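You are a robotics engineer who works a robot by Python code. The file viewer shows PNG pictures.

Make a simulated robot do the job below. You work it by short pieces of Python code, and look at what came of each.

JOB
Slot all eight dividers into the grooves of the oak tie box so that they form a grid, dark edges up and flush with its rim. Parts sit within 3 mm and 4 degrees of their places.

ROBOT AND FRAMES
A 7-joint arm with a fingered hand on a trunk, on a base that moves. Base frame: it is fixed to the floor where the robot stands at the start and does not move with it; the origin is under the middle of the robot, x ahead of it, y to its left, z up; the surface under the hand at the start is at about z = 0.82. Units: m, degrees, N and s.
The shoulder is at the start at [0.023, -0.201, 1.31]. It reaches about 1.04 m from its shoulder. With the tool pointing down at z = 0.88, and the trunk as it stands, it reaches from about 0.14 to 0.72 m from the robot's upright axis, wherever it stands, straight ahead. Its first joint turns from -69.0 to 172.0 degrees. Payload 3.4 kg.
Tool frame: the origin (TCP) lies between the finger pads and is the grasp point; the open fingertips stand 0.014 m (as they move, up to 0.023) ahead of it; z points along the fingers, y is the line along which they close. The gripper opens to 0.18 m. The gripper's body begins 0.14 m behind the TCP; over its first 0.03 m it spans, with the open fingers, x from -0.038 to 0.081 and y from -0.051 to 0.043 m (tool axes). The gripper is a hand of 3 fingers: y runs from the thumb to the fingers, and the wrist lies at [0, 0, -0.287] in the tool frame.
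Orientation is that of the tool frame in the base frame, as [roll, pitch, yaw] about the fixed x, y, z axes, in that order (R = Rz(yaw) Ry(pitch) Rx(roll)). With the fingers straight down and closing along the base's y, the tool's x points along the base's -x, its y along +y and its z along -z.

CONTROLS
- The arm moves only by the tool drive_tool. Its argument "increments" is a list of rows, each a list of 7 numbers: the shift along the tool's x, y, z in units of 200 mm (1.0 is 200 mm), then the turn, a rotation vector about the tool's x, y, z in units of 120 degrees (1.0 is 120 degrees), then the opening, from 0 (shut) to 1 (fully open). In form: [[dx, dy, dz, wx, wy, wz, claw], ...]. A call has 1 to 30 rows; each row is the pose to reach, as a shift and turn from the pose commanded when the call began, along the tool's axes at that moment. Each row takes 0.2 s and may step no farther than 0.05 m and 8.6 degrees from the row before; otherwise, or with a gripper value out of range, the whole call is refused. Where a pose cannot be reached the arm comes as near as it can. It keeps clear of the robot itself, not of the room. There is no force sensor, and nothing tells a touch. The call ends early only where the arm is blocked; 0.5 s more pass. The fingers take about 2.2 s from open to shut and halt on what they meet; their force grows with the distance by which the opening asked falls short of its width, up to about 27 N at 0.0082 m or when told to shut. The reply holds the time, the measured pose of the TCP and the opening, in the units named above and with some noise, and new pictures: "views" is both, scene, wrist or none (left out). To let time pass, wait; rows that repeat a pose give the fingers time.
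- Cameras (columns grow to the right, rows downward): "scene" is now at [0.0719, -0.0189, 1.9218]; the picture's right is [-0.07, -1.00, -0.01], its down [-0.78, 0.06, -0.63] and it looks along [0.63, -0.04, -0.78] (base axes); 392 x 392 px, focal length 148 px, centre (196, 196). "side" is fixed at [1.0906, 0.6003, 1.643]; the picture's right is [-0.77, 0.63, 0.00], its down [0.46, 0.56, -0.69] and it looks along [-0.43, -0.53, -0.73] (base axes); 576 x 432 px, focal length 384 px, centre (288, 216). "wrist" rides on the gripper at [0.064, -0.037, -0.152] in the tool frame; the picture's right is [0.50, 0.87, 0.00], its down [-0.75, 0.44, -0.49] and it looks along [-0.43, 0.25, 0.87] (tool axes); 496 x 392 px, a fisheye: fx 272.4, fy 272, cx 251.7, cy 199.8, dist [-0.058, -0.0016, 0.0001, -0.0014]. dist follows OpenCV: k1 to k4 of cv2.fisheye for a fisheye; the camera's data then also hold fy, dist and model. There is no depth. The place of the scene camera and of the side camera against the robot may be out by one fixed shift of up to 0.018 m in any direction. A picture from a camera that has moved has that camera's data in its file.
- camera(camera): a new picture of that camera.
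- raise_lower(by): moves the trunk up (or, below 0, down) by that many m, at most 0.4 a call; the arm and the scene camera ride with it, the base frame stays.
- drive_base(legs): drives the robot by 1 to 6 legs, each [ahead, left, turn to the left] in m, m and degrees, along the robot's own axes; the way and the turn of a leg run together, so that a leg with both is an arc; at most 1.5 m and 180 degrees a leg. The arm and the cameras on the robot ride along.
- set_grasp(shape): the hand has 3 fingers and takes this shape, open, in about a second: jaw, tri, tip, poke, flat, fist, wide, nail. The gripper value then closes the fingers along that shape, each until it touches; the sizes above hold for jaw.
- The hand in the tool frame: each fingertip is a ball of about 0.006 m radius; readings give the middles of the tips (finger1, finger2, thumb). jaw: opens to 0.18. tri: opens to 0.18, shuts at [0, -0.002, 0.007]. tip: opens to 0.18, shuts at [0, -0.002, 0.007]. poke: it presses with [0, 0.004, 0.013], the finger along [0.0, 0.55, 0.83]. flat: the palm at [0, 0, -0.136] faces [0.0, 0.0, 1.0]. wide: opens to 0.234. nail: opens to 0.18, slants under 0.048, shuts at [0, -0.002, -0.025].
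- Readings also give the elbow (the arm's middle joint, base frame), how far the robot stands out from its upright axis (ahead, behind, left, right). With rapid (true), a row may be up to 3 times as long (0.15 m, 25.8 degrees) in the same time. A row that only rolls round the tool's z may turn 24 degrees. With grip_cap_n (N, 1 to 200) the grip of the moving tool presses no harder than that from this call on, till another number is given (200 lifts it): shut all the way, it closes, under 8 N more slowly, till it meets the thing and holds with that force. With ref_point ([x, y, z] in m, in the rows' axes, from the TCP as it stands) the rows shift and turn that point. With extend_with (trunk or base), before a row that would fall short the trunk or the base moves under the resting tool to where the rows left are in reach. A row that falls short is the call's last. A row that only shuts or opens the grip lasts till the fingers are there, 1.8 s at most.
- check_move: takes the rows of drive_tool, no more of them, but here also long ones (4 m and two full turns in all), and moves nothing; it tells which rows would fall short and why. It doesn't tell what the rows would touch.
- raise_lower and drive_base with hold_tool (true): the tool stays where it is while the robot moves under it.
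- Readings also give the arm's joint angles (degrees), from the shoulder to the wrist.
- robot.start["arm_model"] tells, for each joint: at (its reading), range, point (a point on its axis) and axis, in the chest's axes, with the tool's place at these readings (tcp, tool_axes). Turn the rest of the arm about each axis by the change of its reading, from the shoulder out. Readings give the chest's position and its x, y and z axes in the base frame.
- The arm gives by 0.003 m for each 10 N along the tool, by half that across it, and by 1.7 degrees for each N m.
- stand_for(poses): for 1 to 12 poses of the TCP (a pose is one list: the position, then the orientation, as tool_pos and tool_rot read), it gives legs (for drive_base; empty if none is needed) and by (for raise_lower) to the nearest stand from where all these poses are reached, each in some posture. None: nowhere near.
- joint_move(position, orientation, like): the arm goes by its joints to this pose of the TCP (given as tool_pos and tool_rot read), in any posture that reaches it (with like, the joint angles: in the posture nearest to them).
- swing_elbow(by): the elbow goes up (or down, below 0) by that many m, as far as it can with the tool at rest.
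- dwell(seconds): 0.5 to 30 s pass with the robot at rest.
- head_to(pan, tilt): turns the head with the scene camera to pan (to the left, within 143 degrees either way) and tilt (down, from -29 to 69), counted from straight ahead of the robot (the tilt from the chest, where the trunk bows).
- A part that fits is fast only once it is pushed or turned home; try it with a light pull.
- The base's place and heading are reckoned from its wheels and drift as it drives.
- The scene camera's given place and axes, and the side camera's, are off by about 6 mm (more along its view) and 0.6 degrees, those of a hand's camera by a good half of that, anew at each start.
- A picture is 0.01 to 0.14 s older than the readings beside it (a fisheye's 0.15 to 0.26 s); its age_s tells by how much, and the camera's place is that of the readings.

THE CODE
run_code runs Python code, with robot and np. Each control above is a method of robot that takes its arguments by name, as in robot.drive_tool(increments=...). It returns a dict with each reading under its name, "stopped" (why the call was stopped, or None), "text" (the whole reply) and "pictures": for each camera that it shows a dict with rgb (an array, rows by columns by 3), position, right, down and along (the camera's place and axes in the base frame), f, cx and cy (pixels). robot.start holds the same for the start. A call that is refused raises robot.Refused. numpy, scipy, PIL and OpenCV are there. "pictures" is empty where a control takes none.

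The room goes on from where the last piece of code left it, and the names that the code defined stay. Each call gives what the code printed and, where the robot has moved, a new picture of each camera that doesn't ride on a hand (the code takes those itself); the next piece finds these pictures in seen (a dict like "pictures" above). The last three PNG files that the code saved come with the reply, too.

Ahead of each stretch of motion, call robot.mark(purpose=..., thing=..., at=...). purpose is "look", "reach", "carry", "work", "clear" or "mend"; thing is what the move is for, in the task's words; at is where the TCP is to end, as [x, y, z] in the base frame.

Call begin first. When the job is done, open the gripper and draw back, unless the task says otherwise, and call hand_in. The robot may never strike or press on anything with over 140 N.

Request:
begin()

```text
The code runs in /workdir/runs/start0.
time_s: 0.0
tool_pos: [0.3207, -0.5703, 1.0505]
tool_rot: [180.0, -0.1, -180.0]
finger_gap: 0.18
shape: jaw
fingertips: [[0.0833, 0.0477, 0.0062], [-0.0831, 0.0473, 0.0066], [0.0004, -0.0965, 0.0072]]
joint angles: [59.4, 105.9, -62.2, 101.3, -82.8, 86.0, 87.2]
elbow: [-0.0333, -0.5791, 1.3637]
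trunk travel left (down, up): [-0.416, 0.127]
robot x, y, heading: [-0.0015, -0.0022, 0.1]
stands out: [0.414, 0.257, 0.237, 0.684]
chest position: [0.0046, -0.0097, 1.3099]
chest axes: [[0.9999, 0.0001, -0.0115], [0.0, 1.0, 0.0066], [0.0115, -0.0066, 0.9999]]
head pan, tilt: [-3.9, 51.1]
at 0 s; pictures: scene, side
```

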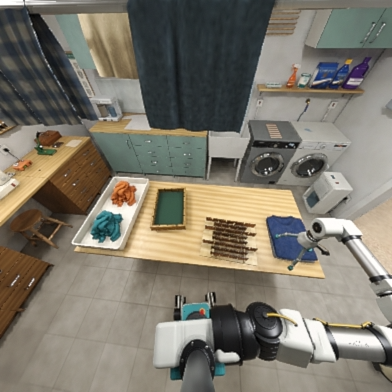

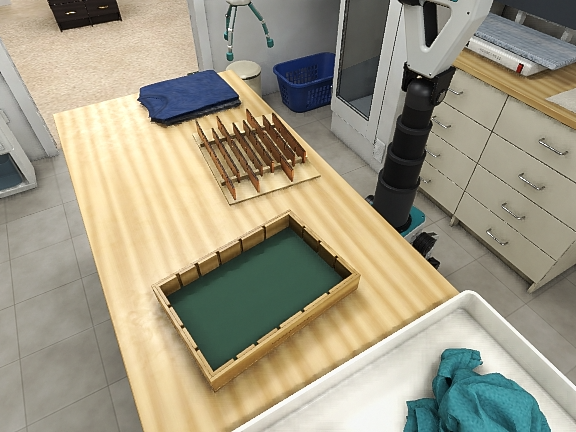

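```python
import numpy as np, cv2
from PIL import Image
print(robot.start.keys())
for k,v in robot.start.items():
    if k not in('pictures','text'): print(k, v)
P=robot.start['pictures']
for k,p in P.items():
    print(k,{a:b for a,b in p.items() if a!='rgb'}, p['rgb'].shape)
def save(img,name,box=None,s=1,interp=cv2.INTER_CUBIC):
    a=img
    if box is not None:
        a=a[box[1]:box[3],box[0]:box[2]]
    a=cv2.resize(np.ascontiguousarray(a),None,fx=s,fy=s,interpolation=interp)
    Image.fromarray(a).save(name)
save(P['side']['rgb'],'a.png',(180,95,330,215),7)
save(P['side']['rgb'],'b.png',(140,195,375,400),5)
save(P['scene']['rgb'],'c.png',(140,175,280,280),8)
```

```text
dict_keys(['stopped', 'text', 'time_s', 'tool_pos', 'tool_rot', 'finger_gap', 'shape', 'fingertips', 'joint angles', 'elbow', 'trunk travel left (down, up)', 'robot x, y, heading', 'stands out', 'chest position', 'chest axes', 'head pan, tilt', 'pictures', 'arm_model'])
stopped None
time_s 0.0
tool_pos [0.3207, -0.5703, 1.0505]
tool_rot [180.0, -0.1, -180.0]
finger_gap 0.18
shape jaw
fingertips [[0.0833, 0.0477, 0.0062], [-0.0831, 0.0473, 0.0066], [0.0004, -0.0965, 0.0072]]
joint angles [59.4, 105.9, -62.2, 101.3, -82.8, 86.0, 87.2]
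elbow [-0.0333, -0.5791, 1.3637]
trunk travel left (down, up) [-0.416, 0.127]
robot x, y, heading [-0.0015, -0.0022, 0.1]
stands out [0.414, 0.257, 0.237, 0.684]
chest position [0.0046, -0.0097, 1.3099]
chest axes [[0.9999, 0.0001, -0.0115], [0.0, 1.0, 0.0066], [0.0115, -0.0066, 0.9999]]
head pan, tilt [-3.9, 51.1]
arm_model {'at': [59.37, 105.87, -62.2, 101.29, -82.84, 85.98, 87.2], 'range': [[-66.0, 170.0], [-23.0, 147.0], [-147.0, 147.0], [2.0, 144.0], [-164.0, 164.0], [-115.0, 115.0], [-172.0, 172.0]], 'point': [[0.0188, -0.1174, 0.0014], [0.0188, -0.1923, 0.0019], [-0.0084, -0.3032, 0.0187], [-0.0407, -0.5698, 0.0569], [0.0713, -0.6072, 0.0547], [0.3154, -0.5529, 0.0399], [0.316, -0.5536, -0.015]], 'axis': [[-0.0001, -1.0, 0.0066], [-0.5087, -0.0057, -0.8609], [-0.2355, -0.9609, 0.1455], [0.0639, 0.1341, 0.9889], [0.9971, -0.0493, -0.0577], [0.0487, 0.9987, -0.0126], [0.0118, -0.0132, -0.9998]], 'slides': [False, False, False, False, False, False, False], 'tcp': [0.3188, -0.5567, -0.2472], 'tool_axes': [[-0.9999, -0.0004, -0.0118], [-0.0002, 0.9999, -0.0132], [0.0118, -0.0132, -0.9998]]}
scene {'position': array([ 0.0719, -0.0189,  1.9218]), 'right': array([-0.0676, -0.9977, -0.0065]), 'down': array([-0.777 ,  0.0567, -0.627 ]), 'along': array([ 0.6259, -0.0373, -0.779 ]), 'f': 147.9, 'cx': 196.0, 'cy': 196.0, 'age_s': 0.031} (392, 392, 3)
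wrist {'position': array([ 0.2575, -0.6072,  1.2022]), 'right': array([-0.5   ,  0.866 ,  0.0014]), 'down': array([0.7543, 0.4347, 0.492 ]), 'along': array([ 0.4254,  0.247 , -0.8706]), 'f': 272.4, 'cx': 251.7, 'cy': 199.8, 'fy': 272.0, 'dist': array([-0.058 , -0.0016,  0.0001, -0.0014]), 'model': 'fisheye', 'age_s': 0.244} (392, 496, 3)
side {'position': array([1.0906, 0.6003, 1.643 ]), 'right': array([-0.7731,  0.6343,  0.    ]), 'down': array([ 0.4621,  0.5633, -0.685 ]), 'along': array([-0.4345, -0.5295, -0.7286]), 'f': 383.9, 'cx': 288.0, 'cy': 216.0, 'age_s': 0.085} (432, 576, 3)
at 0 s; pictures: a.png, b.png, c.png
```

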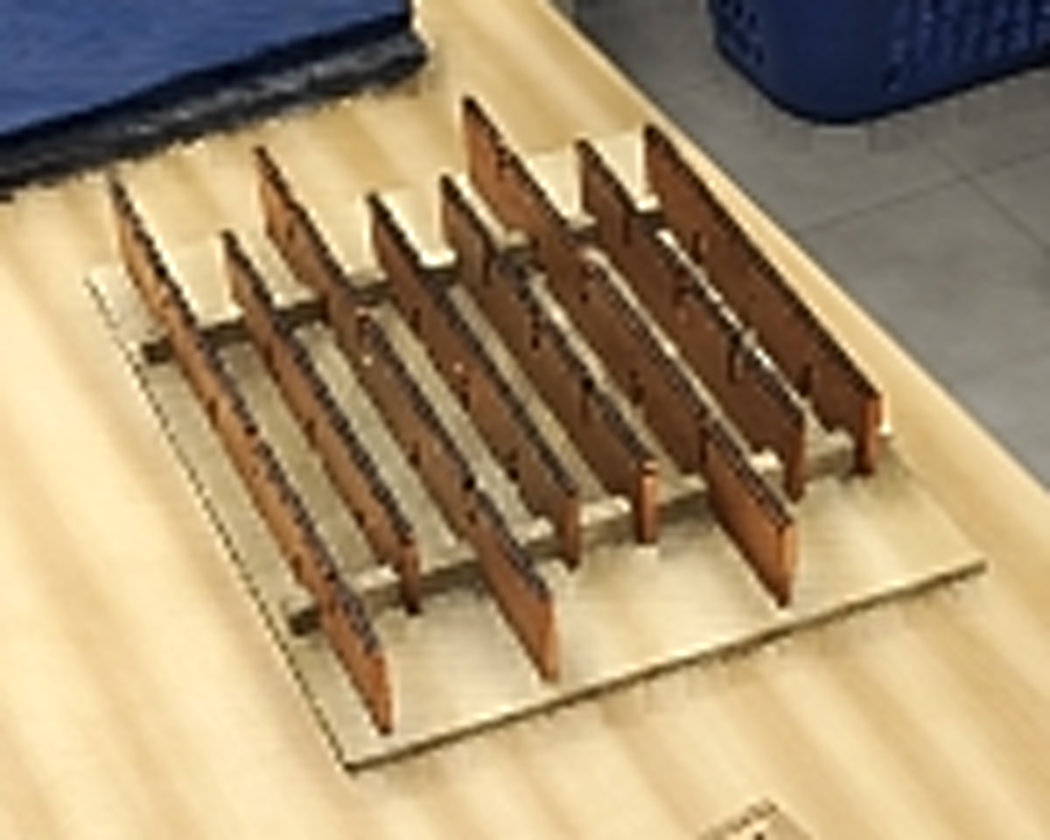

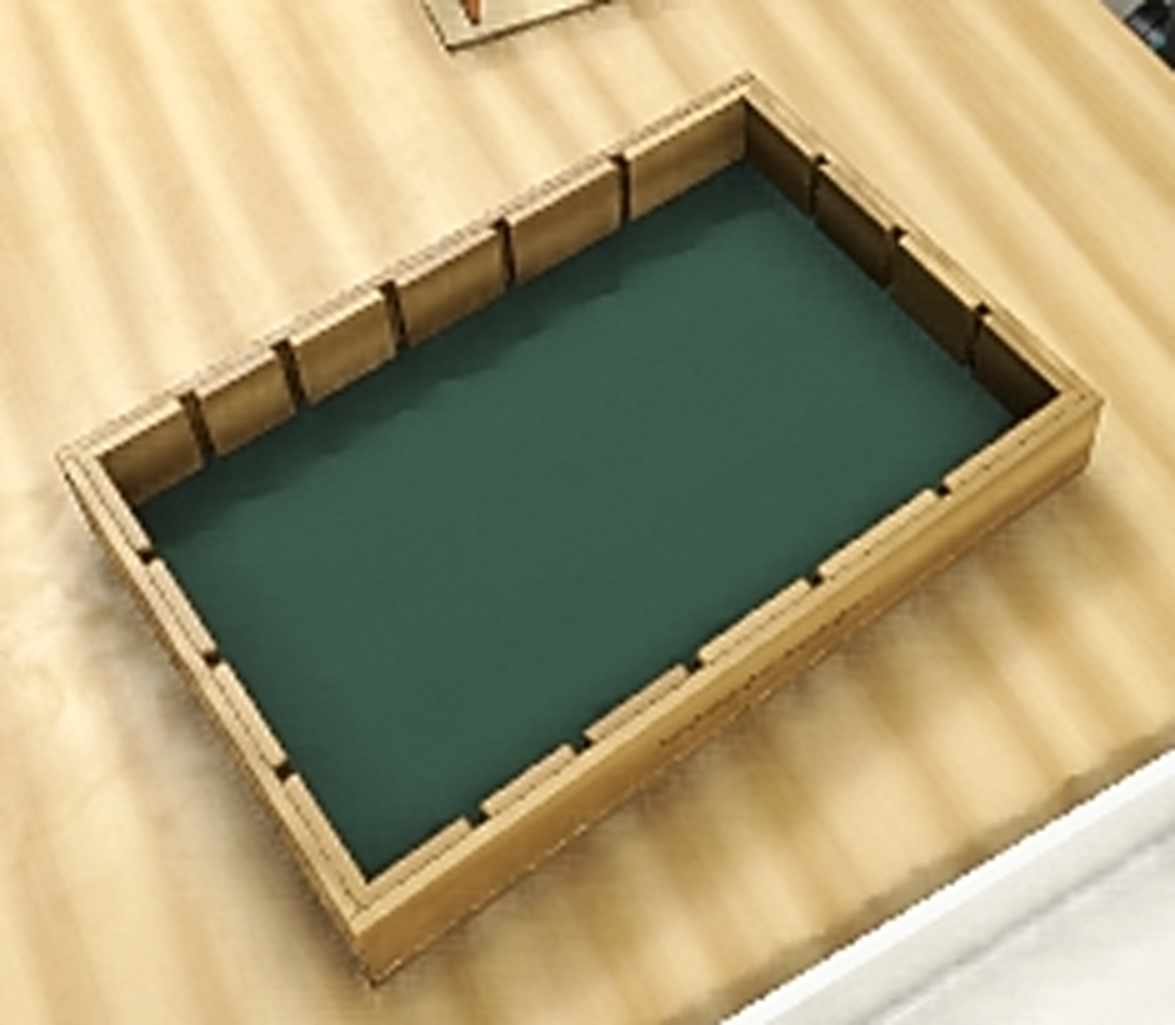

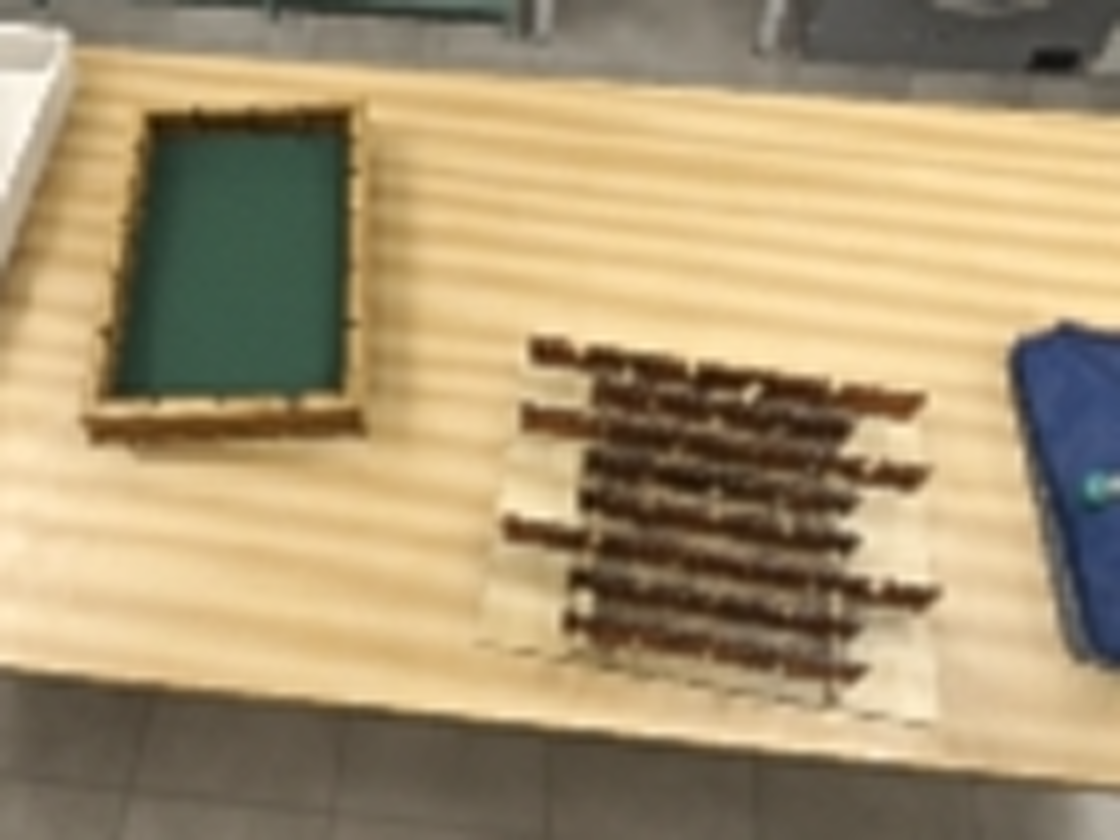

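```python
def grab(cam,n=1):
    acc=None
    for i in range(n):
        r=robot.camera(camera=cam)
        p=r['pictures'][cam]
        acc=p['rgb'].astype(np.float32) if acc is None else acc+p['rgb']
    p=dict(p); p['rgb']=np.clip(acc/n+.5,0,255).astype(np.uint8)
    p['read']={k:v for k,v in r.items() if k not in('pictures',)}
    return p
S0=grab('side',8); C0=grab('scene',8); W0=grab('wrist',3)
print(S0['read'])
def gam(a,g=0.6): return (255*(a/255.)**g).astype(np.uint8)
save(gam(S0['rgb']),'a.png',(185,100,330,210),9,cv2.INTER_LANCZOS4)
save(W0['rgb'],'b.png',None,2)
save(gam(C0['rgb']),'c.png',(195,210,265,270),14,cv2.INTER_LANCZOS4)
```

```text
{'stopped': None, 'text': 'taken', 'taken': ''}
at 0 s; pictures: a.png, b.png, c.png
```

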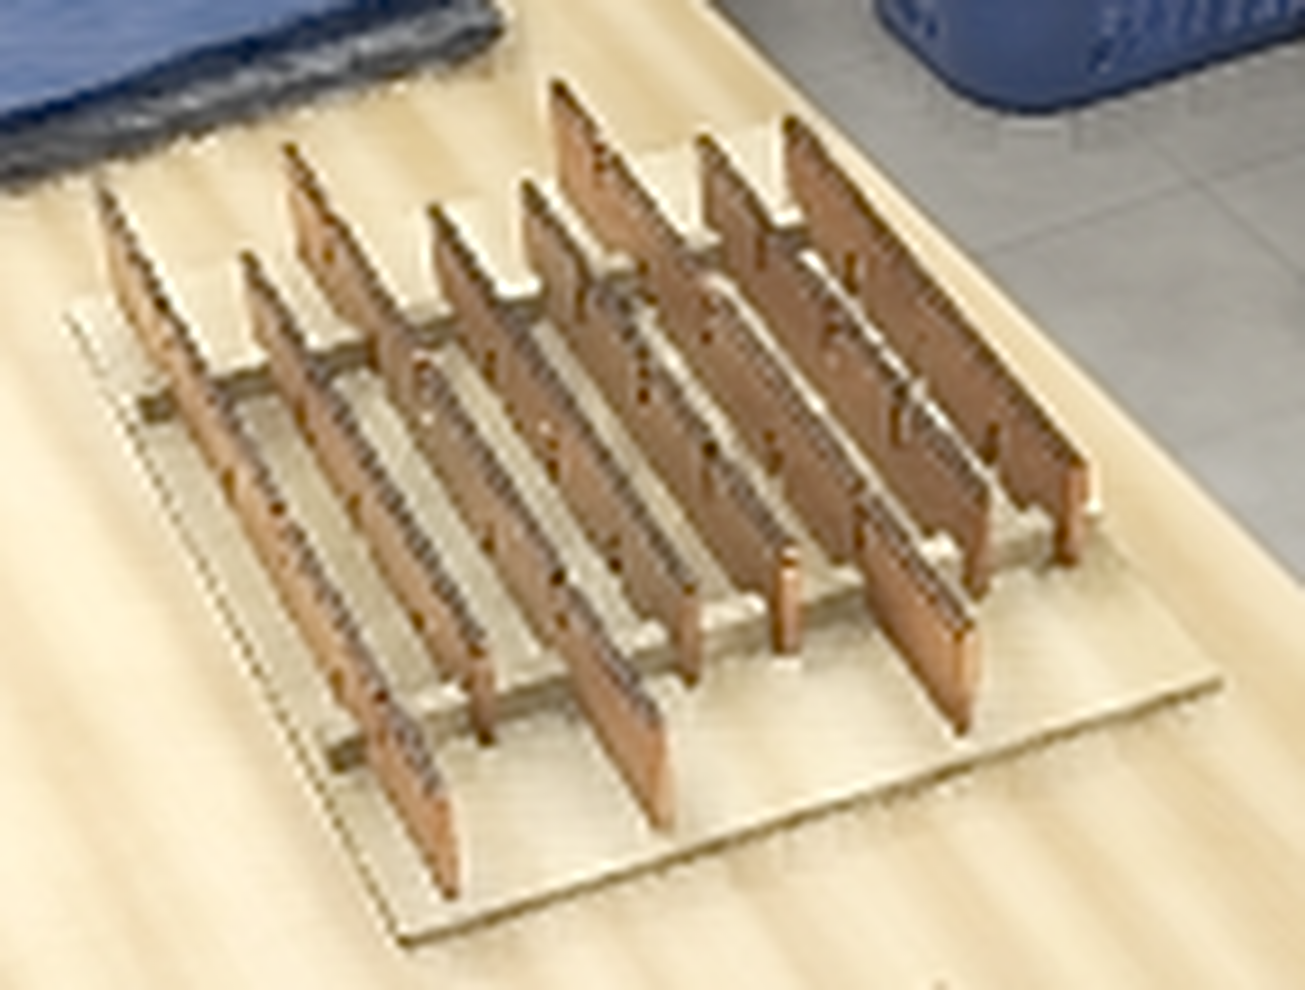

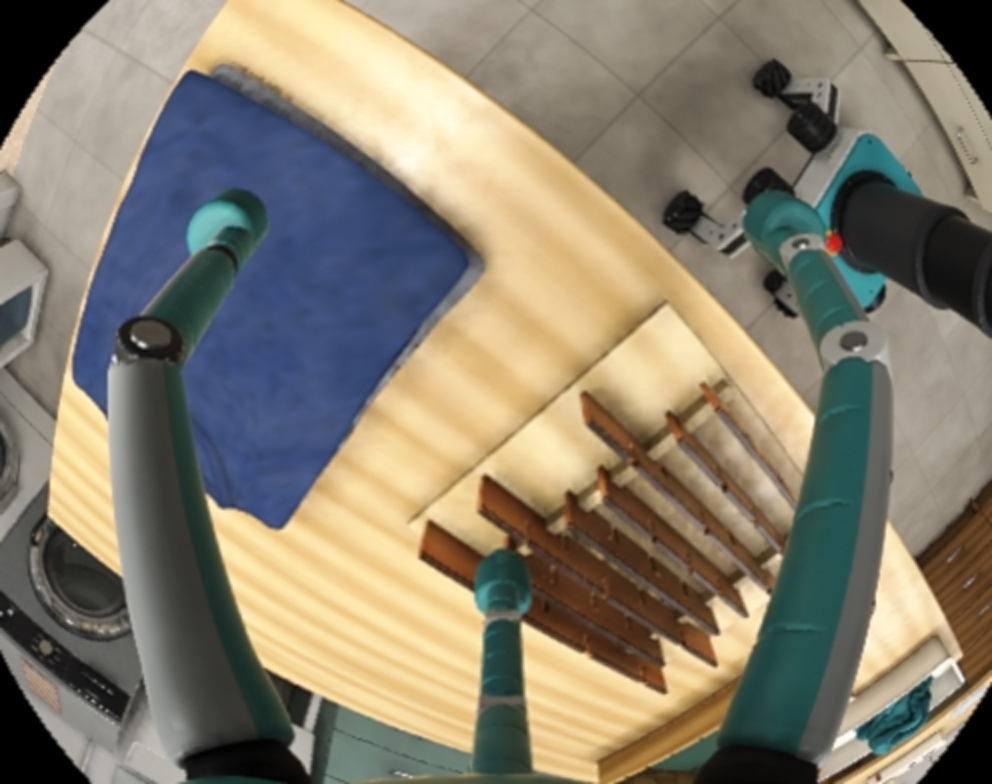

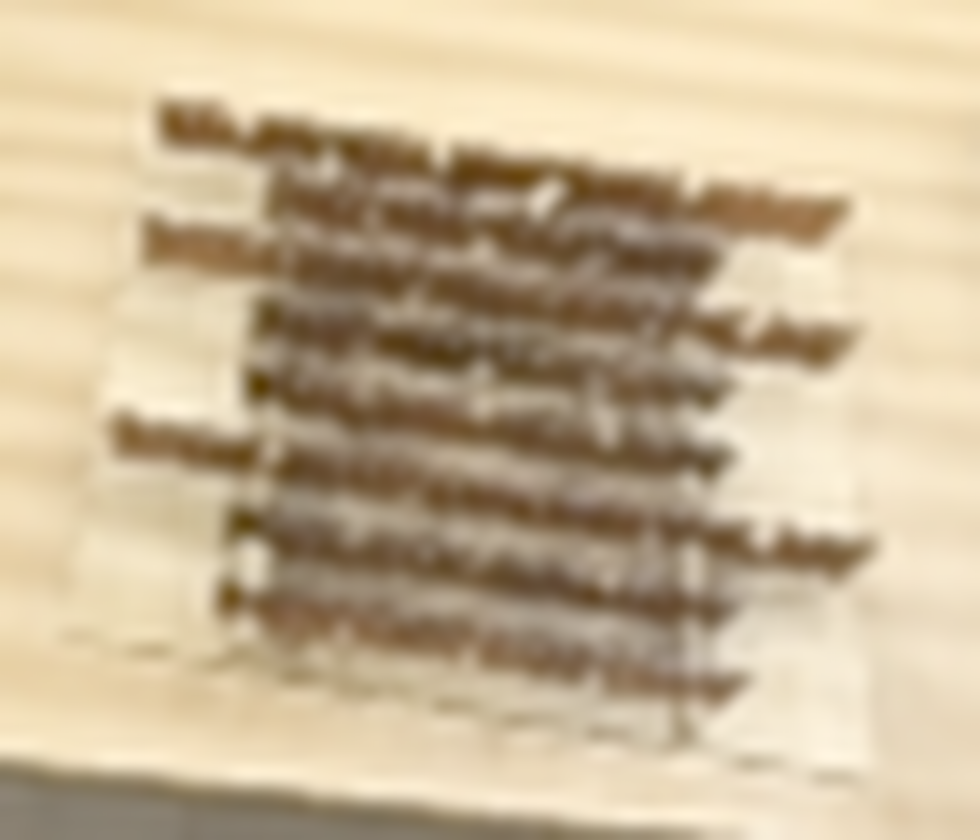

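```python
from scipy.spatial.transform import Rotation as Rot
from scipy.optimize import least_squares
def camR(p): return np.array([p['right'],p['down'],p['along']],float)  # rows
def proj(p,X):
    X=np.atleast_2d(np.asarray(X,float)); q=(X-p['position'])@camR(p).T
    if p.get('model')=='fisheye':
        r=np.hypot(q[:,0],q[:,1]); th=np.arctan2(r,q[:,2]); k=p['dist']
        td=th*(1+k[0]*th**2+k[1]*th**4+k[2]*th**6+k[3]*th**8)
        s=td/np.maximum(r,1e-12)
        return np.c_[p['cx']+p['f']*q[:,0]*s,p['cy']+p['fy']*q[:,1]*s]
    return np.c_[p['cx']+p['f']*q[:,0]/q[:,2],p['cy']+p['f']*q[:,1]/q[:,2]]
def ray(p,uv):
    uv=np.atleast_2d(np.asarray(uv,float))
    if p.get('model')=='fisheye':
        a=(uv[:,0]-p['cx'])/p['f']; b=(uv[:,1]-p['cy'])/p['fy']; td=np.hypot(a,b); th=td.copy(); k=p['dist']
        for i in range(20): th=td/(1+k[0]*th**2+k[1]*th**4+k[2]*th**6+k[3]*th**8)
        s=np.sin(th)/np.maximum(td,1e-12); d=np.c_[a*s,b*s,np.cos(th)]
    else:
        d=np.c_[(uv[:,0]-p['cx'])/p['f'],(uv[:,1]-p['cy'])/p['f'],np.ones(len(uv))]
    d=d@camR(p); return d/np.linalg.norm(d,axis=1)[:,None]
def onz(p,uv,z):
    d=ray(p,uv); t=(z-p['position'][2])/d[:,2]; return p['position']+d*t[:,None]
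def tri(obs):
    A=np.zeros((3,3));b=np.zeros(3)
    for p,uv in obs:
        d=ray(p,uv)[0]; M=np.eye(3)-np.outer(d,d); A+=M; b+=M@p['position']
    return np.linalg.solve(A,b)
np.set_printoptions(precision=4,suppress=True,linewidth=160)
f5=lambda pts: np.array(pts)/5+[140,195]
f8=lambda pts: np.array(pts)/8+[140,175]
sc=f5([(57,453),(750,72),(1103,398),(358,930)]); cc=f8([(368,98),(362,408),(82,414),(143,106)])
for a,b in zip(sc,cc): print(tri([(S0,a),(C0,b)]))
for z in (0.865,0.875):
    X=onz(S0,sc,z); print(X, np.linalg.norm(X-np.roll(X,1,0),axis=1))
print('bottom',onz(S0,f5([(375,985),(1088,470)]),0.82))
z=0.87
print('g -y side',onz(S0,f5([(187,397),(281,346),(386,289),(500,226),(617,160)]),z))
print('g +y side',onz(S0,f5([(475,818),(580,744),(692,666),(815,580),(942,490)]),z))
print('g far',onz(S0,f5([(147,555),(212,657),(285,771)]),z))
print('g near',onz(S0,f5([(820,160),(898,234),(983,311)]),z))
f9=lambda pts: np.array(pts)/9+[185,100]
e1=f9([(100,182),(247,255),(289,146),(433,205),(527,182),(557,82),(703,137),(790,118)])
e2=f9([(447,795),(487,652),(657,712),(692,587),(790,548),(966,622),(984,492),(1081,460)])
for z in (0.87,):
    a=onz(S0,e1,z);b=onz(S0,e2,z)
    print(np.c_[a,b,np.linalg.norm(a-b,axis=1),np.degrees(np.arctan2((b-a)[:,1],(b-a)[:,0]))])
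print(onz(S0,f9([(450,897),(487,742),(662,828),(690,685),(787,655),(962,733),(978,595),(1070,563)]),0.826))
print('board',onz(S0,f9([(68,312),(403,940),(1222,680)]),0.826))
```

```text
[1.0225 0.018  0.8811]
[0.6162 0.0334 0.8824]
[0.6264 0.3052 0.8844]
[1.0305 0.2877 0.8761]
[[1.0216 0.0045 0.865 ]
 [0.606  0.0187 0.865 ]
 [0.6142 0.2982 0.865 ]
 [1.0282 0.2857 0.865 ]] [0.2813 0.4158 0.2796 0.4142]
[[1.0225 0.0122 0.875 ]
 [0.6123 0.0262 0.875 ]
 [0.6203 0.302  0.875 ]
 [1.029  0.2898 0.875 ]] [0.2777 0.4105 0.276  0.4089]
bottom [[1.0309 0.291  0.82  ]
 [0.6241 0.3057 0.82  ]]
g -y side [[0.9593 0.0187 0.87  ]
 [0.9088 0.021  0.87  ]
 [0.8496 0.0237 0.87  ]
 [0.7814 0.0261 0.87  ]
 [0.7066 0.028  0.87  ]]
g +y side [[0.9678 0.2796 0.87  ]
 [0.9159 0.2812 0.87  ]
 [0.8575 0.2834 0.87  ]
 [0.7891 0.2859 0.87  ]
 [0.7129 0.2881 0.87  ]]
g far [[1.0147 0.0844 0.87  ]
 [1.0163 0.1477 0.87  ]
 [1.0179 0.2128 0.87  ]]
g near [[0.6221 0.0973 0.87  ]
 [0.6245 0.1618 0.87  ]
 [0.6253 0.2257 0.87  ]]
[[ 0.5851 -0.5388  0.87    0.6804 -0.1488  0.87    0.4015 76.2568]
 [ 0.5666 -0.4575  0.87    0.6292 -0.2004  0.87    0.2646 76.3061]
 [ 0.5124 -0.5131  0.87    0.6025 -0.1382  0.87    0.3856 76.4798]
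 [ 0.4909 -0.4404  0.87    0.5538 -0.1838  0.87    0.2642 76.2336]
 [ 0.4526 -0.4302  0.87    0.5139 -0.1791  0.87    0.2584 76.2754]
 [ 0.4002 -0.4837  0.87    0.4917 -0.1082  0.87    0.3864 76.3076]
 [ 0.3783 -0.4118  0.87    0.4401 -0.1601  0.87    0.2592 76.2167]
 [ 0.3422 -0.4005  0.87    0.4005 -0.152   0.87    0.2552 76.7782]]
[[ 0.6848 -0.1485  0.826 ]
 [ 0.6307 -0.2054  0.826 ]
 [ 0.6092 -0.1304  0.826 ]
 [ 0.5569 -0.1845  0.826 ]
 [ 0.5197 -0.1755  0.826 ]
 [ 0.4978 -0.1026  0.826 ]
 [ 0.4443 -0.1576  0.826 ]
 [ 0.4057 -0.1502  0.826 ]]
board [[ 0.6142 -0.529   0.826 ]
 [ 0.7084 -0.1413  0.826 ]
 [ 0.4071 -0.0652  0.826 ]]
at 0 s; pictures: none, as the robot has not moved
```

```python
print('table near edge scene',onz(C0,[(76,250),(140,258.3),(280,273.5),(325,278)],0.82))
print('table edge side',onz(S0,[(232,71),(262,101),(350,184),(458,293)],0.82))
print('far edge',onz(S0,[(55,114),(100,285),(143,430)],0.82))
save(S0['rgb'],'a.png',(205,0,295,70),12,cv2.INTER_LANCZOS4)
save(gam(S0['rgb']),'b.png',(340,0,520,300),4,cv2.INTER_LANCZOS4)
save(gam(C0['rgb']),'c.png',(60,170,392,392),4,cv2.INTER_LANCZOS4)
print(onz(C0,[(178,300),(211,296),(171,378),(222,376)],0.05))
for yaw in (0,90,180,-90):
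    print(yaw, robot.stand_for(poses=[[0.965,0.155,0.88,180,0,yaw],[0.965,0.155,0.96,180,0,yaw]])['text'])
```

```text
table near edge scene [[ 0.5082  0.8524  0.82  ]
 [ 0.4151  0.3669  0.82  ]
 [ 0.2507 -0.5883  0.82  ]
 [ 0.2044 -0.8714  0.82  ]]
table edge side [[ 0.2214 -0.8619  0.82  ]
 [ 0.2721 -0.5652  0.82  ]
 [ 0.3578  0.0193  0.82  ]
 [ 0.4404  0.4714  0.82  ]]
far edge [[ 0.958  -1.0019  0.82  ]
 [ 1.1168 -0.1137  0.82  ]
 [ 1.1759  0.263   0.82  ]]
[[ 0.2066  0.1715  0.05  ]
 [ 0.2176 -0.1747  0.05  ]
 [-0.3132  0.2241  0.05  ]
 [-0.3303 -0.1932  0.05  ]]
0 legs: [[0.3, 0.225, 0.0], [0.0, 0.0, 15.0]]
by: -0.1
90 legs: [[0.3, 0.225, 0.0], [0.0, 0.0, 15.0]]
by: -0.1
180 legs: [[0.3, 0.225, 0.0], [0.0, 0.0, 15.0]]
by: -0.1
-90 legs: [[0.3, 0.225, 0.0], [0.0, 0.0, 15.0]]
by: -0.1
at 0 s; pictures: scene, side, a.png, b.png, c.png
```

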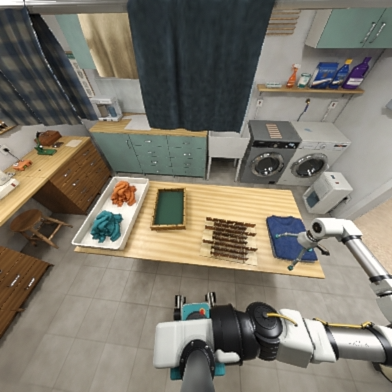

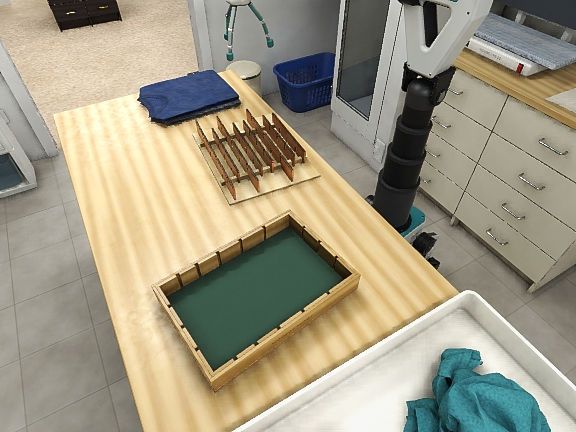

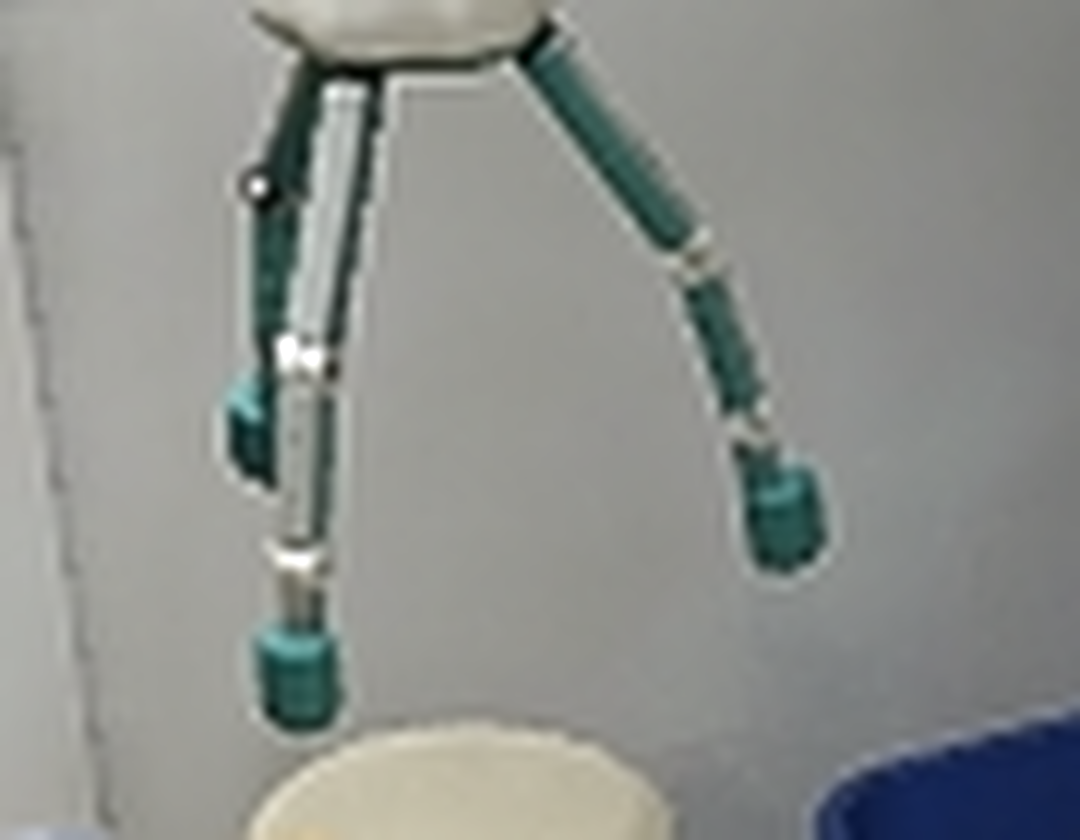

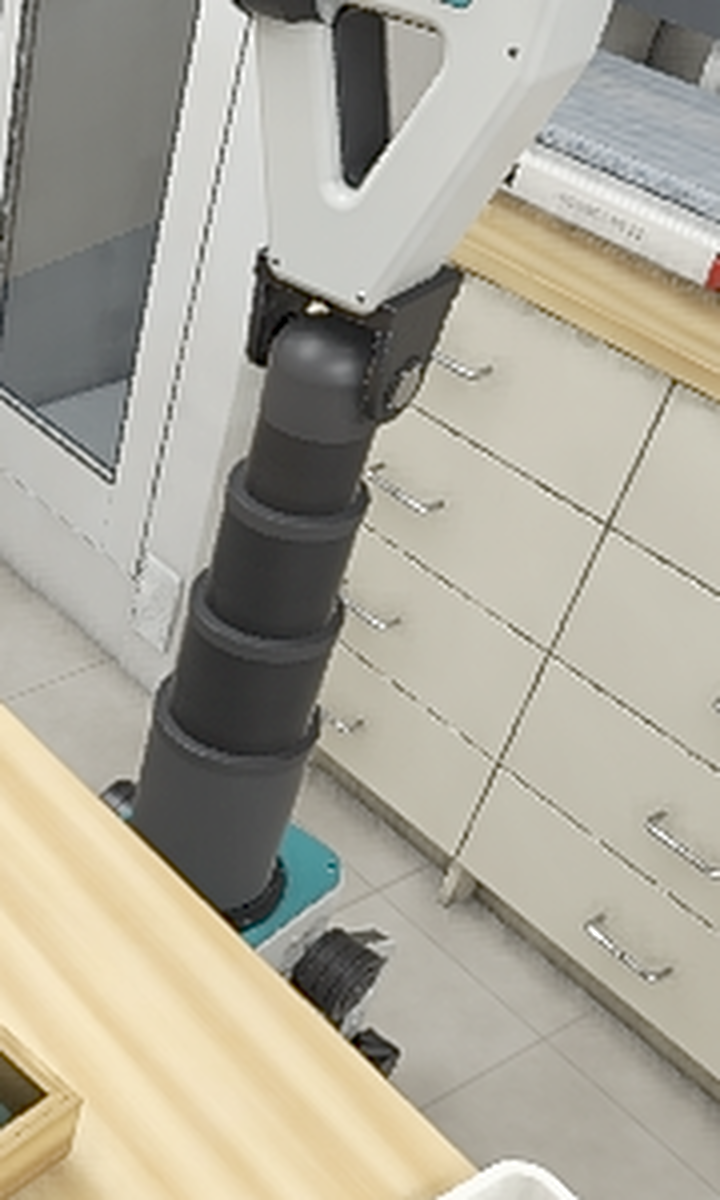

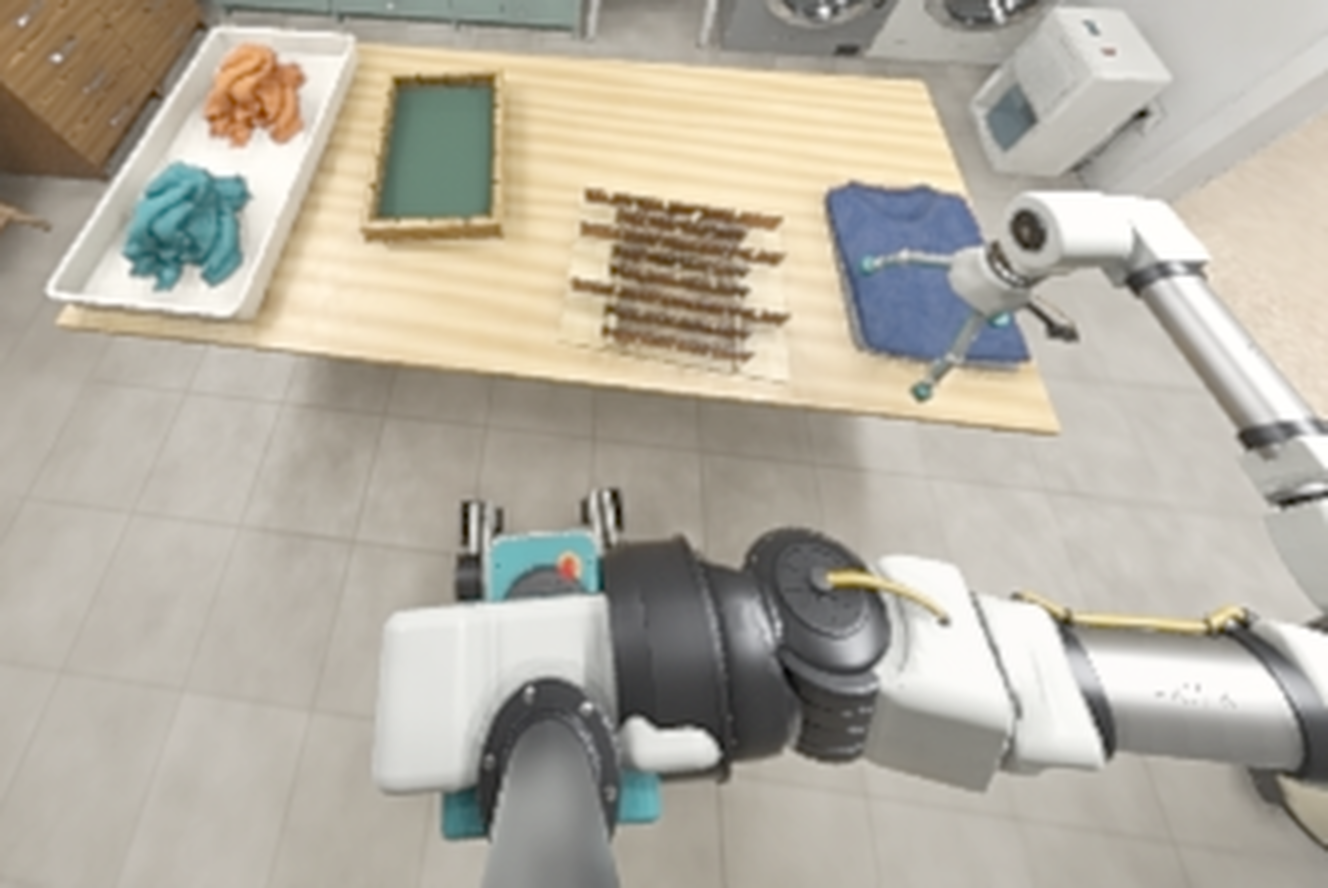

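```python
poses=[[0.965,0.15,0.87,180,0,-92],[0.965,0.15,0.96,180,0,-92],[0.371,-0.276,0.87,180,0,-104],[0.371,-0.276,0.96,180,0,-104],[0.633,-0.344,0.87,180,0,-104],[0.82,0.22,0.87,180,0,178],[0.82,0.22,0.87,180,0,-2]]
print(robot.stand_for(poses=poses)['text'])
# torso sizes
for uv in [(441,97),(404,65),(455,68),(491,0),(403,0),(396,125),(432,125),(419,180),(379,175)]:
    d=ray(S0,uv)[0]; c=S0['position']; t=-(c[:2]@d[:2])/(d[:2]@d[:2]); print(uv,c+t*d)
AM=robot.start['arm_model']
q0=np.array(AM['at']); QR=np.array(AM['range']); AP=np.array(AM['point']); AA=np.array(AM['axis']); AA/=np.linalg.norm(AA,axis=1)[:,None]
T0=np.array(AM['tcp']); R0=np.array(AM['tool_axes']).T
def fk(q,full=False):
    R=np.eye(3); t=np.zeros(3); pts=[]
    for i in range(7):
        pts.append(R@AP[i]+t)
        Ri=Rot.from_rotvec(AA[i]*np.radians(q[i]-q0[i])).as_matrix()
        t=t+R@(AP[i]-Ri@AP[i]); R=R@Ri
    if full: return R@T0+t,R@R0,np.array(pts)
    return R@T0+t,R@R0
def eul(r): return Rot.from_euler('xyz',r,degrees=True).as_matrix()
def ik(p,R,stand,qi):
    bx,by,h,dz=stand; Rb=Rot.from_euler('z',h,degrees=True).as_matrix()
    Rc=Rb@np.array(robot.start['chest axes']).T; pc=Rb@np.array([0.006,-0.0075,1.31+dz])+[bx,by,0]
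    pl=Rc.T@(np.array(p)-pc); Rl=Rc.T@R
    mid=QR.mean(1); half=(QR[:,1]-QR[:,0])/2
    def f(q):
        a,b=fk(q); return np.r_[(a-pl)*100,Rot.from_matrix(b@Rl.T).as_rotvec()*30,0.02*((q-mid)/half)**3,0.0002*(q-qi)]
    s=least_squares(f,np.clip(qi,QR[:,0]+1,QR[:,1]-1),bounds=(QR[:,0],QR[:,1]))
    a,b,pts=fk(s.x,True)
    return s.x,np.linalg.norm(a-pl),Rc@pts[3]+pc
for st in [(0.22,0.2,20,0),(0.22,0.2,20,-0.08),(0.21,0.15,25,0),(0.2,0.15,35,0),(0.24,0.27,10,0)]:
    print(st,'edge clr',(0.355+0.172*st[1]-st[0])*0.985)
    for ps in poses:
        q,e,el=ik(ps[:3],eul(ps[3:]),st,np.array([59,100,-62,100,-82,86,0.]))
        print('  ',np.round(q),round(e,4),el)
```

```text
legs: [[0.3, 0.225, 0.0], [0.0, 0.0, 15.0]]
by: -0.1
(441, 97) [-0.0181  0.0355  0.9969]
(404, 65) [ 0.054  -0.082   1.0829]
(455, 68) [-0.0236  0.0476  1.0976]
(491, 0) [-0.0363  0.0783  1.2925]
(403, 0) [ 0.0815 -0.115   1.269 ]
(396, 125) [ 0.0424 -0.0667  0.8636]
(432, 125) [-0.018   0.0353  0.8904]
(419, 180) [-0.0247  0.0501  0.6439]
(379, 175) [ 0.0541 -0.0822  0.6247]
(0.22, 0.2, 20, 0) edge clr 0.16685899999999995
   [ 74.  35. -81.  46. -99.  80.  32.] 0.0 [ 0.68   -0.0547  1.2225]
   [ 82.  38. -83.  51. -96.  87.  35.] 0.0 [ 0.6846 -0.0699  1.2681]
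   [  32.  132. -114.  125.  -88.   13.   16.] 0.0 [ 0.2914 -0.3133  1.503 ]
   [  22.  147. -113.  134.  -45.   11.  -31.] 0.0 [ 0.2749 -0.242   1.5909]
   [ 48. 112. -92.  93. -73.  48.   9.] 0.0 [ 0.3594 -0.3548  1.3864]
   [  67.   41.  -76.   80. -107.   86.  150.] 0.0 [ 0.6603 -0.0973  1.1938]
   [  73.   42.  -85.   80. -102.   81.  -29.] 0.0 [ 0.6676 -0.097   1.2183]
(0.22, 0.2, 20, -0.08) edge clr 0.16685899999999995
   [ 81.  38. -83.  51. -96.  86.  34.] 0.0 [ 0.6842 -0.0689  1.1829]
   [ 90.  39. -86.  52. -93.  93.  35.] 0.0 [ 0.6863 -0.0724  1.2303]
   [  32.  147. -111.  131.  -67.   20.   -9.] 0.0 [ 0.2333 -0.2575  1.4864]
   [106. 147. -86. 128. -93. 115.  14.] 0.0478 [ 0.1151 -0.3024  1.1528]
   [ 55. 118. -86.  97. -75.  61.   9.] 0.0 [ 0.3169 -0.3541  1.323 ]
   [  77.   43.  -80.   84. -100.   90.  152.] 0.0 [ 0.6711 -0.1043  1.1656]
   [ 80.  43. -85.  84. -97.  87. -28.] 0.0 [ 0.6733 -0.1046  1.18  ]
(0.21, 0.15, 25, 0) edge clr 0.16823799999999997
   [ 74.  36. -81.  44. -99.  80.  35.] 0.0 [ 0.69   -0.0679  1.223 ]
   [ 82.  39. -83.  49. -96.  87.  37.] 0.0 [ 0.6956 -0.0832  1.2682]
   [  40.  135. -117.  132. -110.   20.   41.] 0.0 [ 0.2865 -0.3588  1.4942]
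   [  18.  147. -119.  142.  -39.    1.  -36.] 0.0032 [ 0.3179 -0.2773  1.5988]
   [ 48. 116. -94. 100. -76.  45.  17.] 0.0 [ 0.3765 -0.3912  1.401 ]
   [  67.   41.  -75.   78. -107.   85.  152.] 0.0 [ 0.6756 -0.1044  1.1946]
   [  73.   41.  -84.   77. -102.   81.  -27.] 0.0 [ 0.6826 -0.1037  1.2187]
(0.2, 0.15, 35, 0) edge clr 0.17808799999999997
   [ 71.  51. -78.  52. -98.  80.  38.] 0.0 [ 0.7024 -0.082   1.2256]
   [ 79.  54. -80.  57. -96.  87.  40.] 0.0 [ 0.7064 -0.0953  1.2669]
   [  39.  138. -129.  129. -109.   10.   40.] 0.0 [ 0.3402 -0.3306  1.5088]
   [  -7.  137. -113.  135. -105.  -24.   48.] 0.0 [ 0.5166 -0.2217  1.5686]
   [  54.  125. -108.   99.  -70.   41.   11.] 0.0 [ 0.3909 -0.3658  1.4189]
   [  63.   54.  -71.   83. -105.   84.  155.] 0.0 [ 0.689  -0.1091  1.2022]
   [-66. 143.  21.  85. -55.  42. -33.] 0.0 [ 0.7085 -0.0103  1.4074]
(0.24, 0.27, 10, 0) edge clr 0.15901839999999998
   [ 75.  30. -82.  44. -99.  80.  26.] 0.0 [ 0.6607 -0.025   1.2219]
   [ 83.  33. -84.  50. -96.  87.  29.] 0.0 [ 0.6642 -0.041   1.2685]
   [  46.  131. -110.  116.  -80.   30.   -2.] 0.0 [ 0.1848 -0.259   1.4612]
   [  54.  144. -101.  121.  -77.   48.   -7.] 0.0 [ 0.1077 -0.212   1.4796]
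   [ 45. 102. -81.  82. -74.  56.  -0.] 0.0 [ 0.3348 -0.3049  1.3496]
   [  68.   38.  -77.   82. -107.   86.  144.] 0.0 [ 0.631  -0.0809  1.1928]
   [  73.   39.  -86.   81. -102.   81.  -35.] 0.0 [ 0.6385 -0.0814  1.2174]
at 0 s; pictures: scene, side
```

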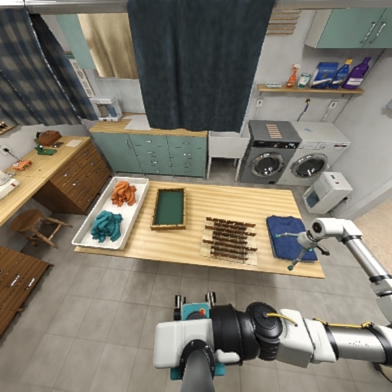

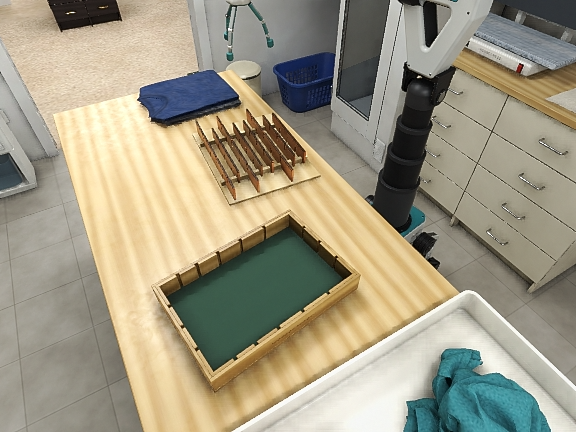

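```python
st=(0.25,0.30,5,0)
for ps in poses:
    q,e,el=ik(ps[:3],eul(ps[3:]),st,np.array([59,100,-62,100,-82,86,0.])); print('  ',np.round(q),round(e,4),el)
robot.mark(purpose="reach",thing="dividers in the rack",at=[0.62,-0.24,1.05])
r=robot.drive_base(legs=[[0.25,0.30,5]])
print(r['text'])
LAST=r
W1=grab('wrist',4)
print({a:b for a,b in W1.items() if a!='rgb'})
save(W1['rgb'],'a.png',None,2.5)
```

```text
[ 76.  26. -83.  42. -99.  80.  23.] 0.0 [ 0.6512 -0.0076  1.2218]
   [ 83.  29. -85.  48. -96.  87.  26.] 0.0 [ 0.6542 -0.0242  1.2688]
   [  50.  127. -106.  111.  -79.   36.   -6.] 0.0 [ 0.1565 -0.2346  1.4395]
   [ 59. 139. -97. 116. -79.  55.  -9.] 0.0 [ 0.0876 -0.194   1.4481]
   [ 44.  96. -75.  76. -77.  61.  -4.] 0.0 [ 0.3238 -0.2814  1.3244]
   [  69.   36.  -78.   82. -107.   86.  141.] 0.0 [ 0.6161 -0.071   1.1928]
   [  74.   37.  -87.   81. -102.   81.  -38.] 0.0 [ 0.6234 -0.0719  1.2171]
time_s: 2.3
tool_pos: [0.6003, -0.2253, 1.0513]
tool_rot: [-179.9, -0.1, -175.1]
finger_gap: 0.18
shape: jaw
fingertips: [[0.0833, 0.0477, 0.0062], [-0.0831, 0.0473, 0.0066], [0.0004, -0.0965, 0.0072]]
joint angles: [59.3, 106.0, -62.6, 100.5, -82.6, 85.7, 86.3]
elbow: [0.2461, -0.2675, 1.3629]
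trunk travel left (down, up): [-0.416, 0.127]
robot x, y, heading: [0.2317, 0.3136, 4.8]
stands out: [0.414, 0.289, 0.269, 0.678]
chest position: [0.2385, 0.3151, 1.3093]
chest axes: [[0.9963, 0.0846, -0.013], [-0.0846, 0.9964, 0.0006], [0.013, 0.0005, 0.9999]]
head pan, tilt: [-3.9, 51.1]
{'position': array([ 0.5421, -0.2682,  1.2034]), 'right': array([-0.5733,  0.8194,  0.0013]), 'down': array([0.7151, 0.4996, 0.489 ]), 'along': array([ 0.4   ,  0.2813, -0.8723]), 'f': 272.4, 'cx': 251.7, 'cy': 199.8, 'fy': 272.0, 'dist': array([-0.058 , -0.0016,  0.0001, -0.0014]), 'model': 'fisheye', 'age_s': 0.254, 'read': {'stopped': None, 'text': 'taken', 'taken': ''}}
at 2 s; pictures: scene, side, a.png
```

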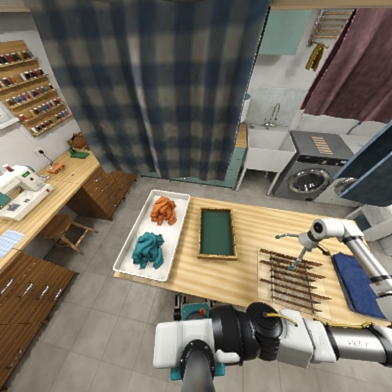

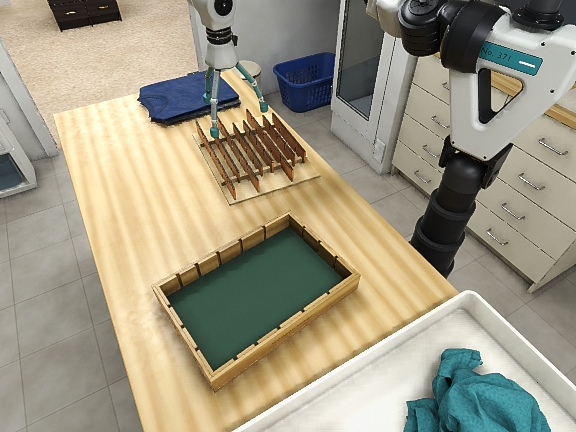

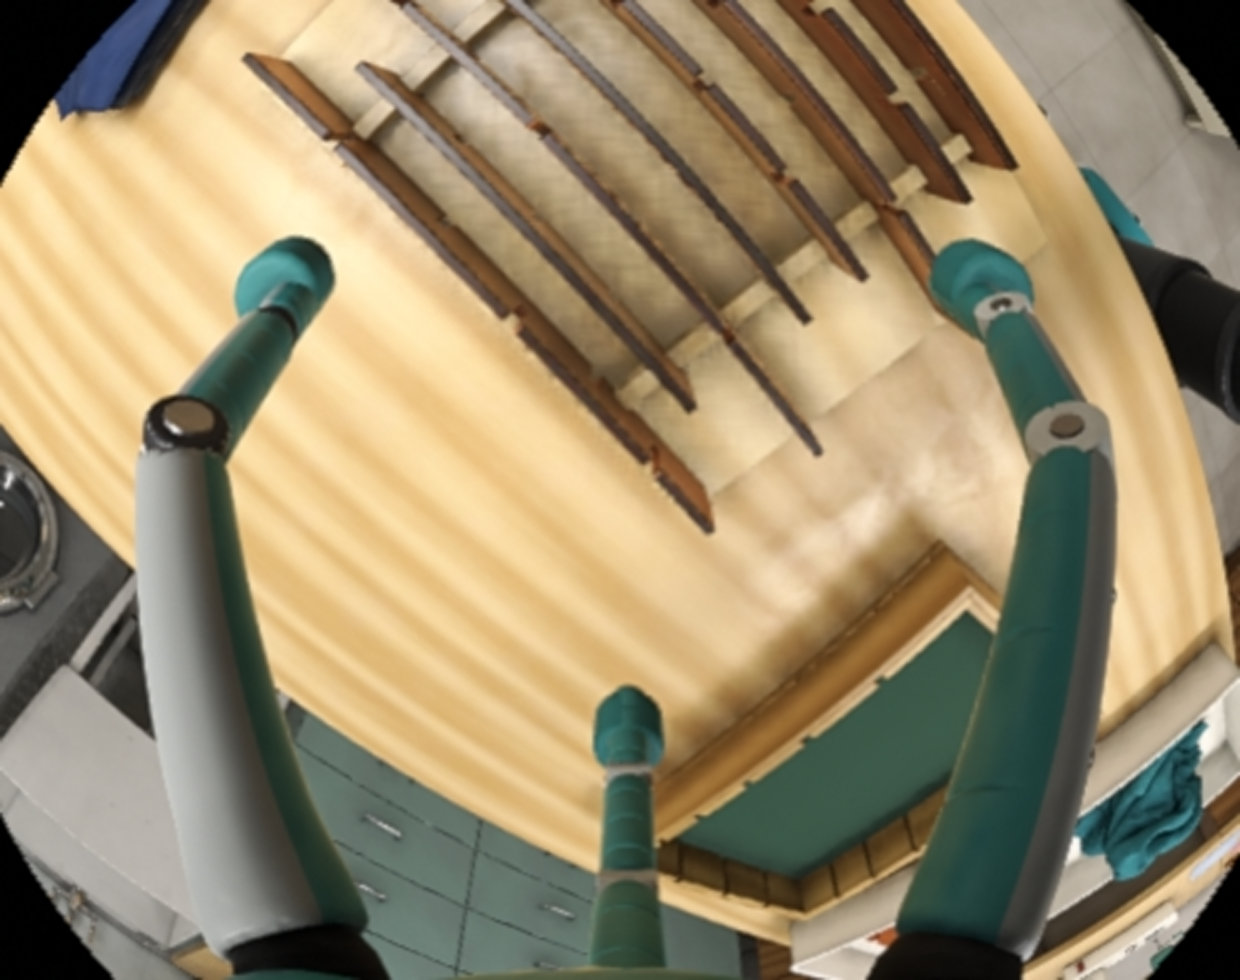

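```python
def ortho(p,origin,ex,ey,xr,yr,res=0.0004,g=0.7):
    xs=np.arange(xr[0],xr[1],res); ys=np.arange(yr[0],yr[1],res)
    X,Y=np.meshgrid(xs,ys); Pw=np.asarray(origin)+X.reshape(-1,1)*np.asarray(ex)+Y.reshape(-1,1)*np.asarray(ey)
    uv=proj(p,Pw).astype(np.float32)
    im=cv2.remap(p['rgb'],uv[:,0].reshape(X.shape),uv[:,1].reshape(X.shape),cv2.INTER_CUBIC)
    return gam(im,g)
def ticks(im,xr,yr,res,step=0.02):
    im=im.copy()
    for v in np.arange(np.ceil(xr[0]/step)*step,xr[1],step):
        x=int(round((v-xr[0])/res)); cv2.line(im,(x,0),(x,10),(255,0,0),1); cv2.putText(im,'%d'%round(v*1000),(x-12,24),0,0.38,(0,0,255),1)
    for v in np.arange(np.ceil(yr[0]/step)*step,yr[1],step):
        y=int(round((v-yr[0])/res)); cv2.line(im,(0,y),(10,y),(255,0,0),1); cv2.putText(im,'%d'%round(v*1000),(12,y+4),0,0.38,(0,0,255),1)
    return im
a=np.radians(76.3); eu=np.array([np.cos(a),np.sin(a),0]); ev=np.array([np.sin(a),-np.cos(a),0])
O=np.array([0.5,-0.31,0.872])
xr=(-0.24,0.24); yr=(-0.17,0.17)
for n,p in (('a.png',W1),('b.png',W0),('c.png',S0)):
    Image.fromarray(ticks(ortho(p,O,eu,ev,xr,yr),xr,yr,0.0004)).save(n)
```

```text
at 2 s; pictures: a.png, b.png, c.png
```

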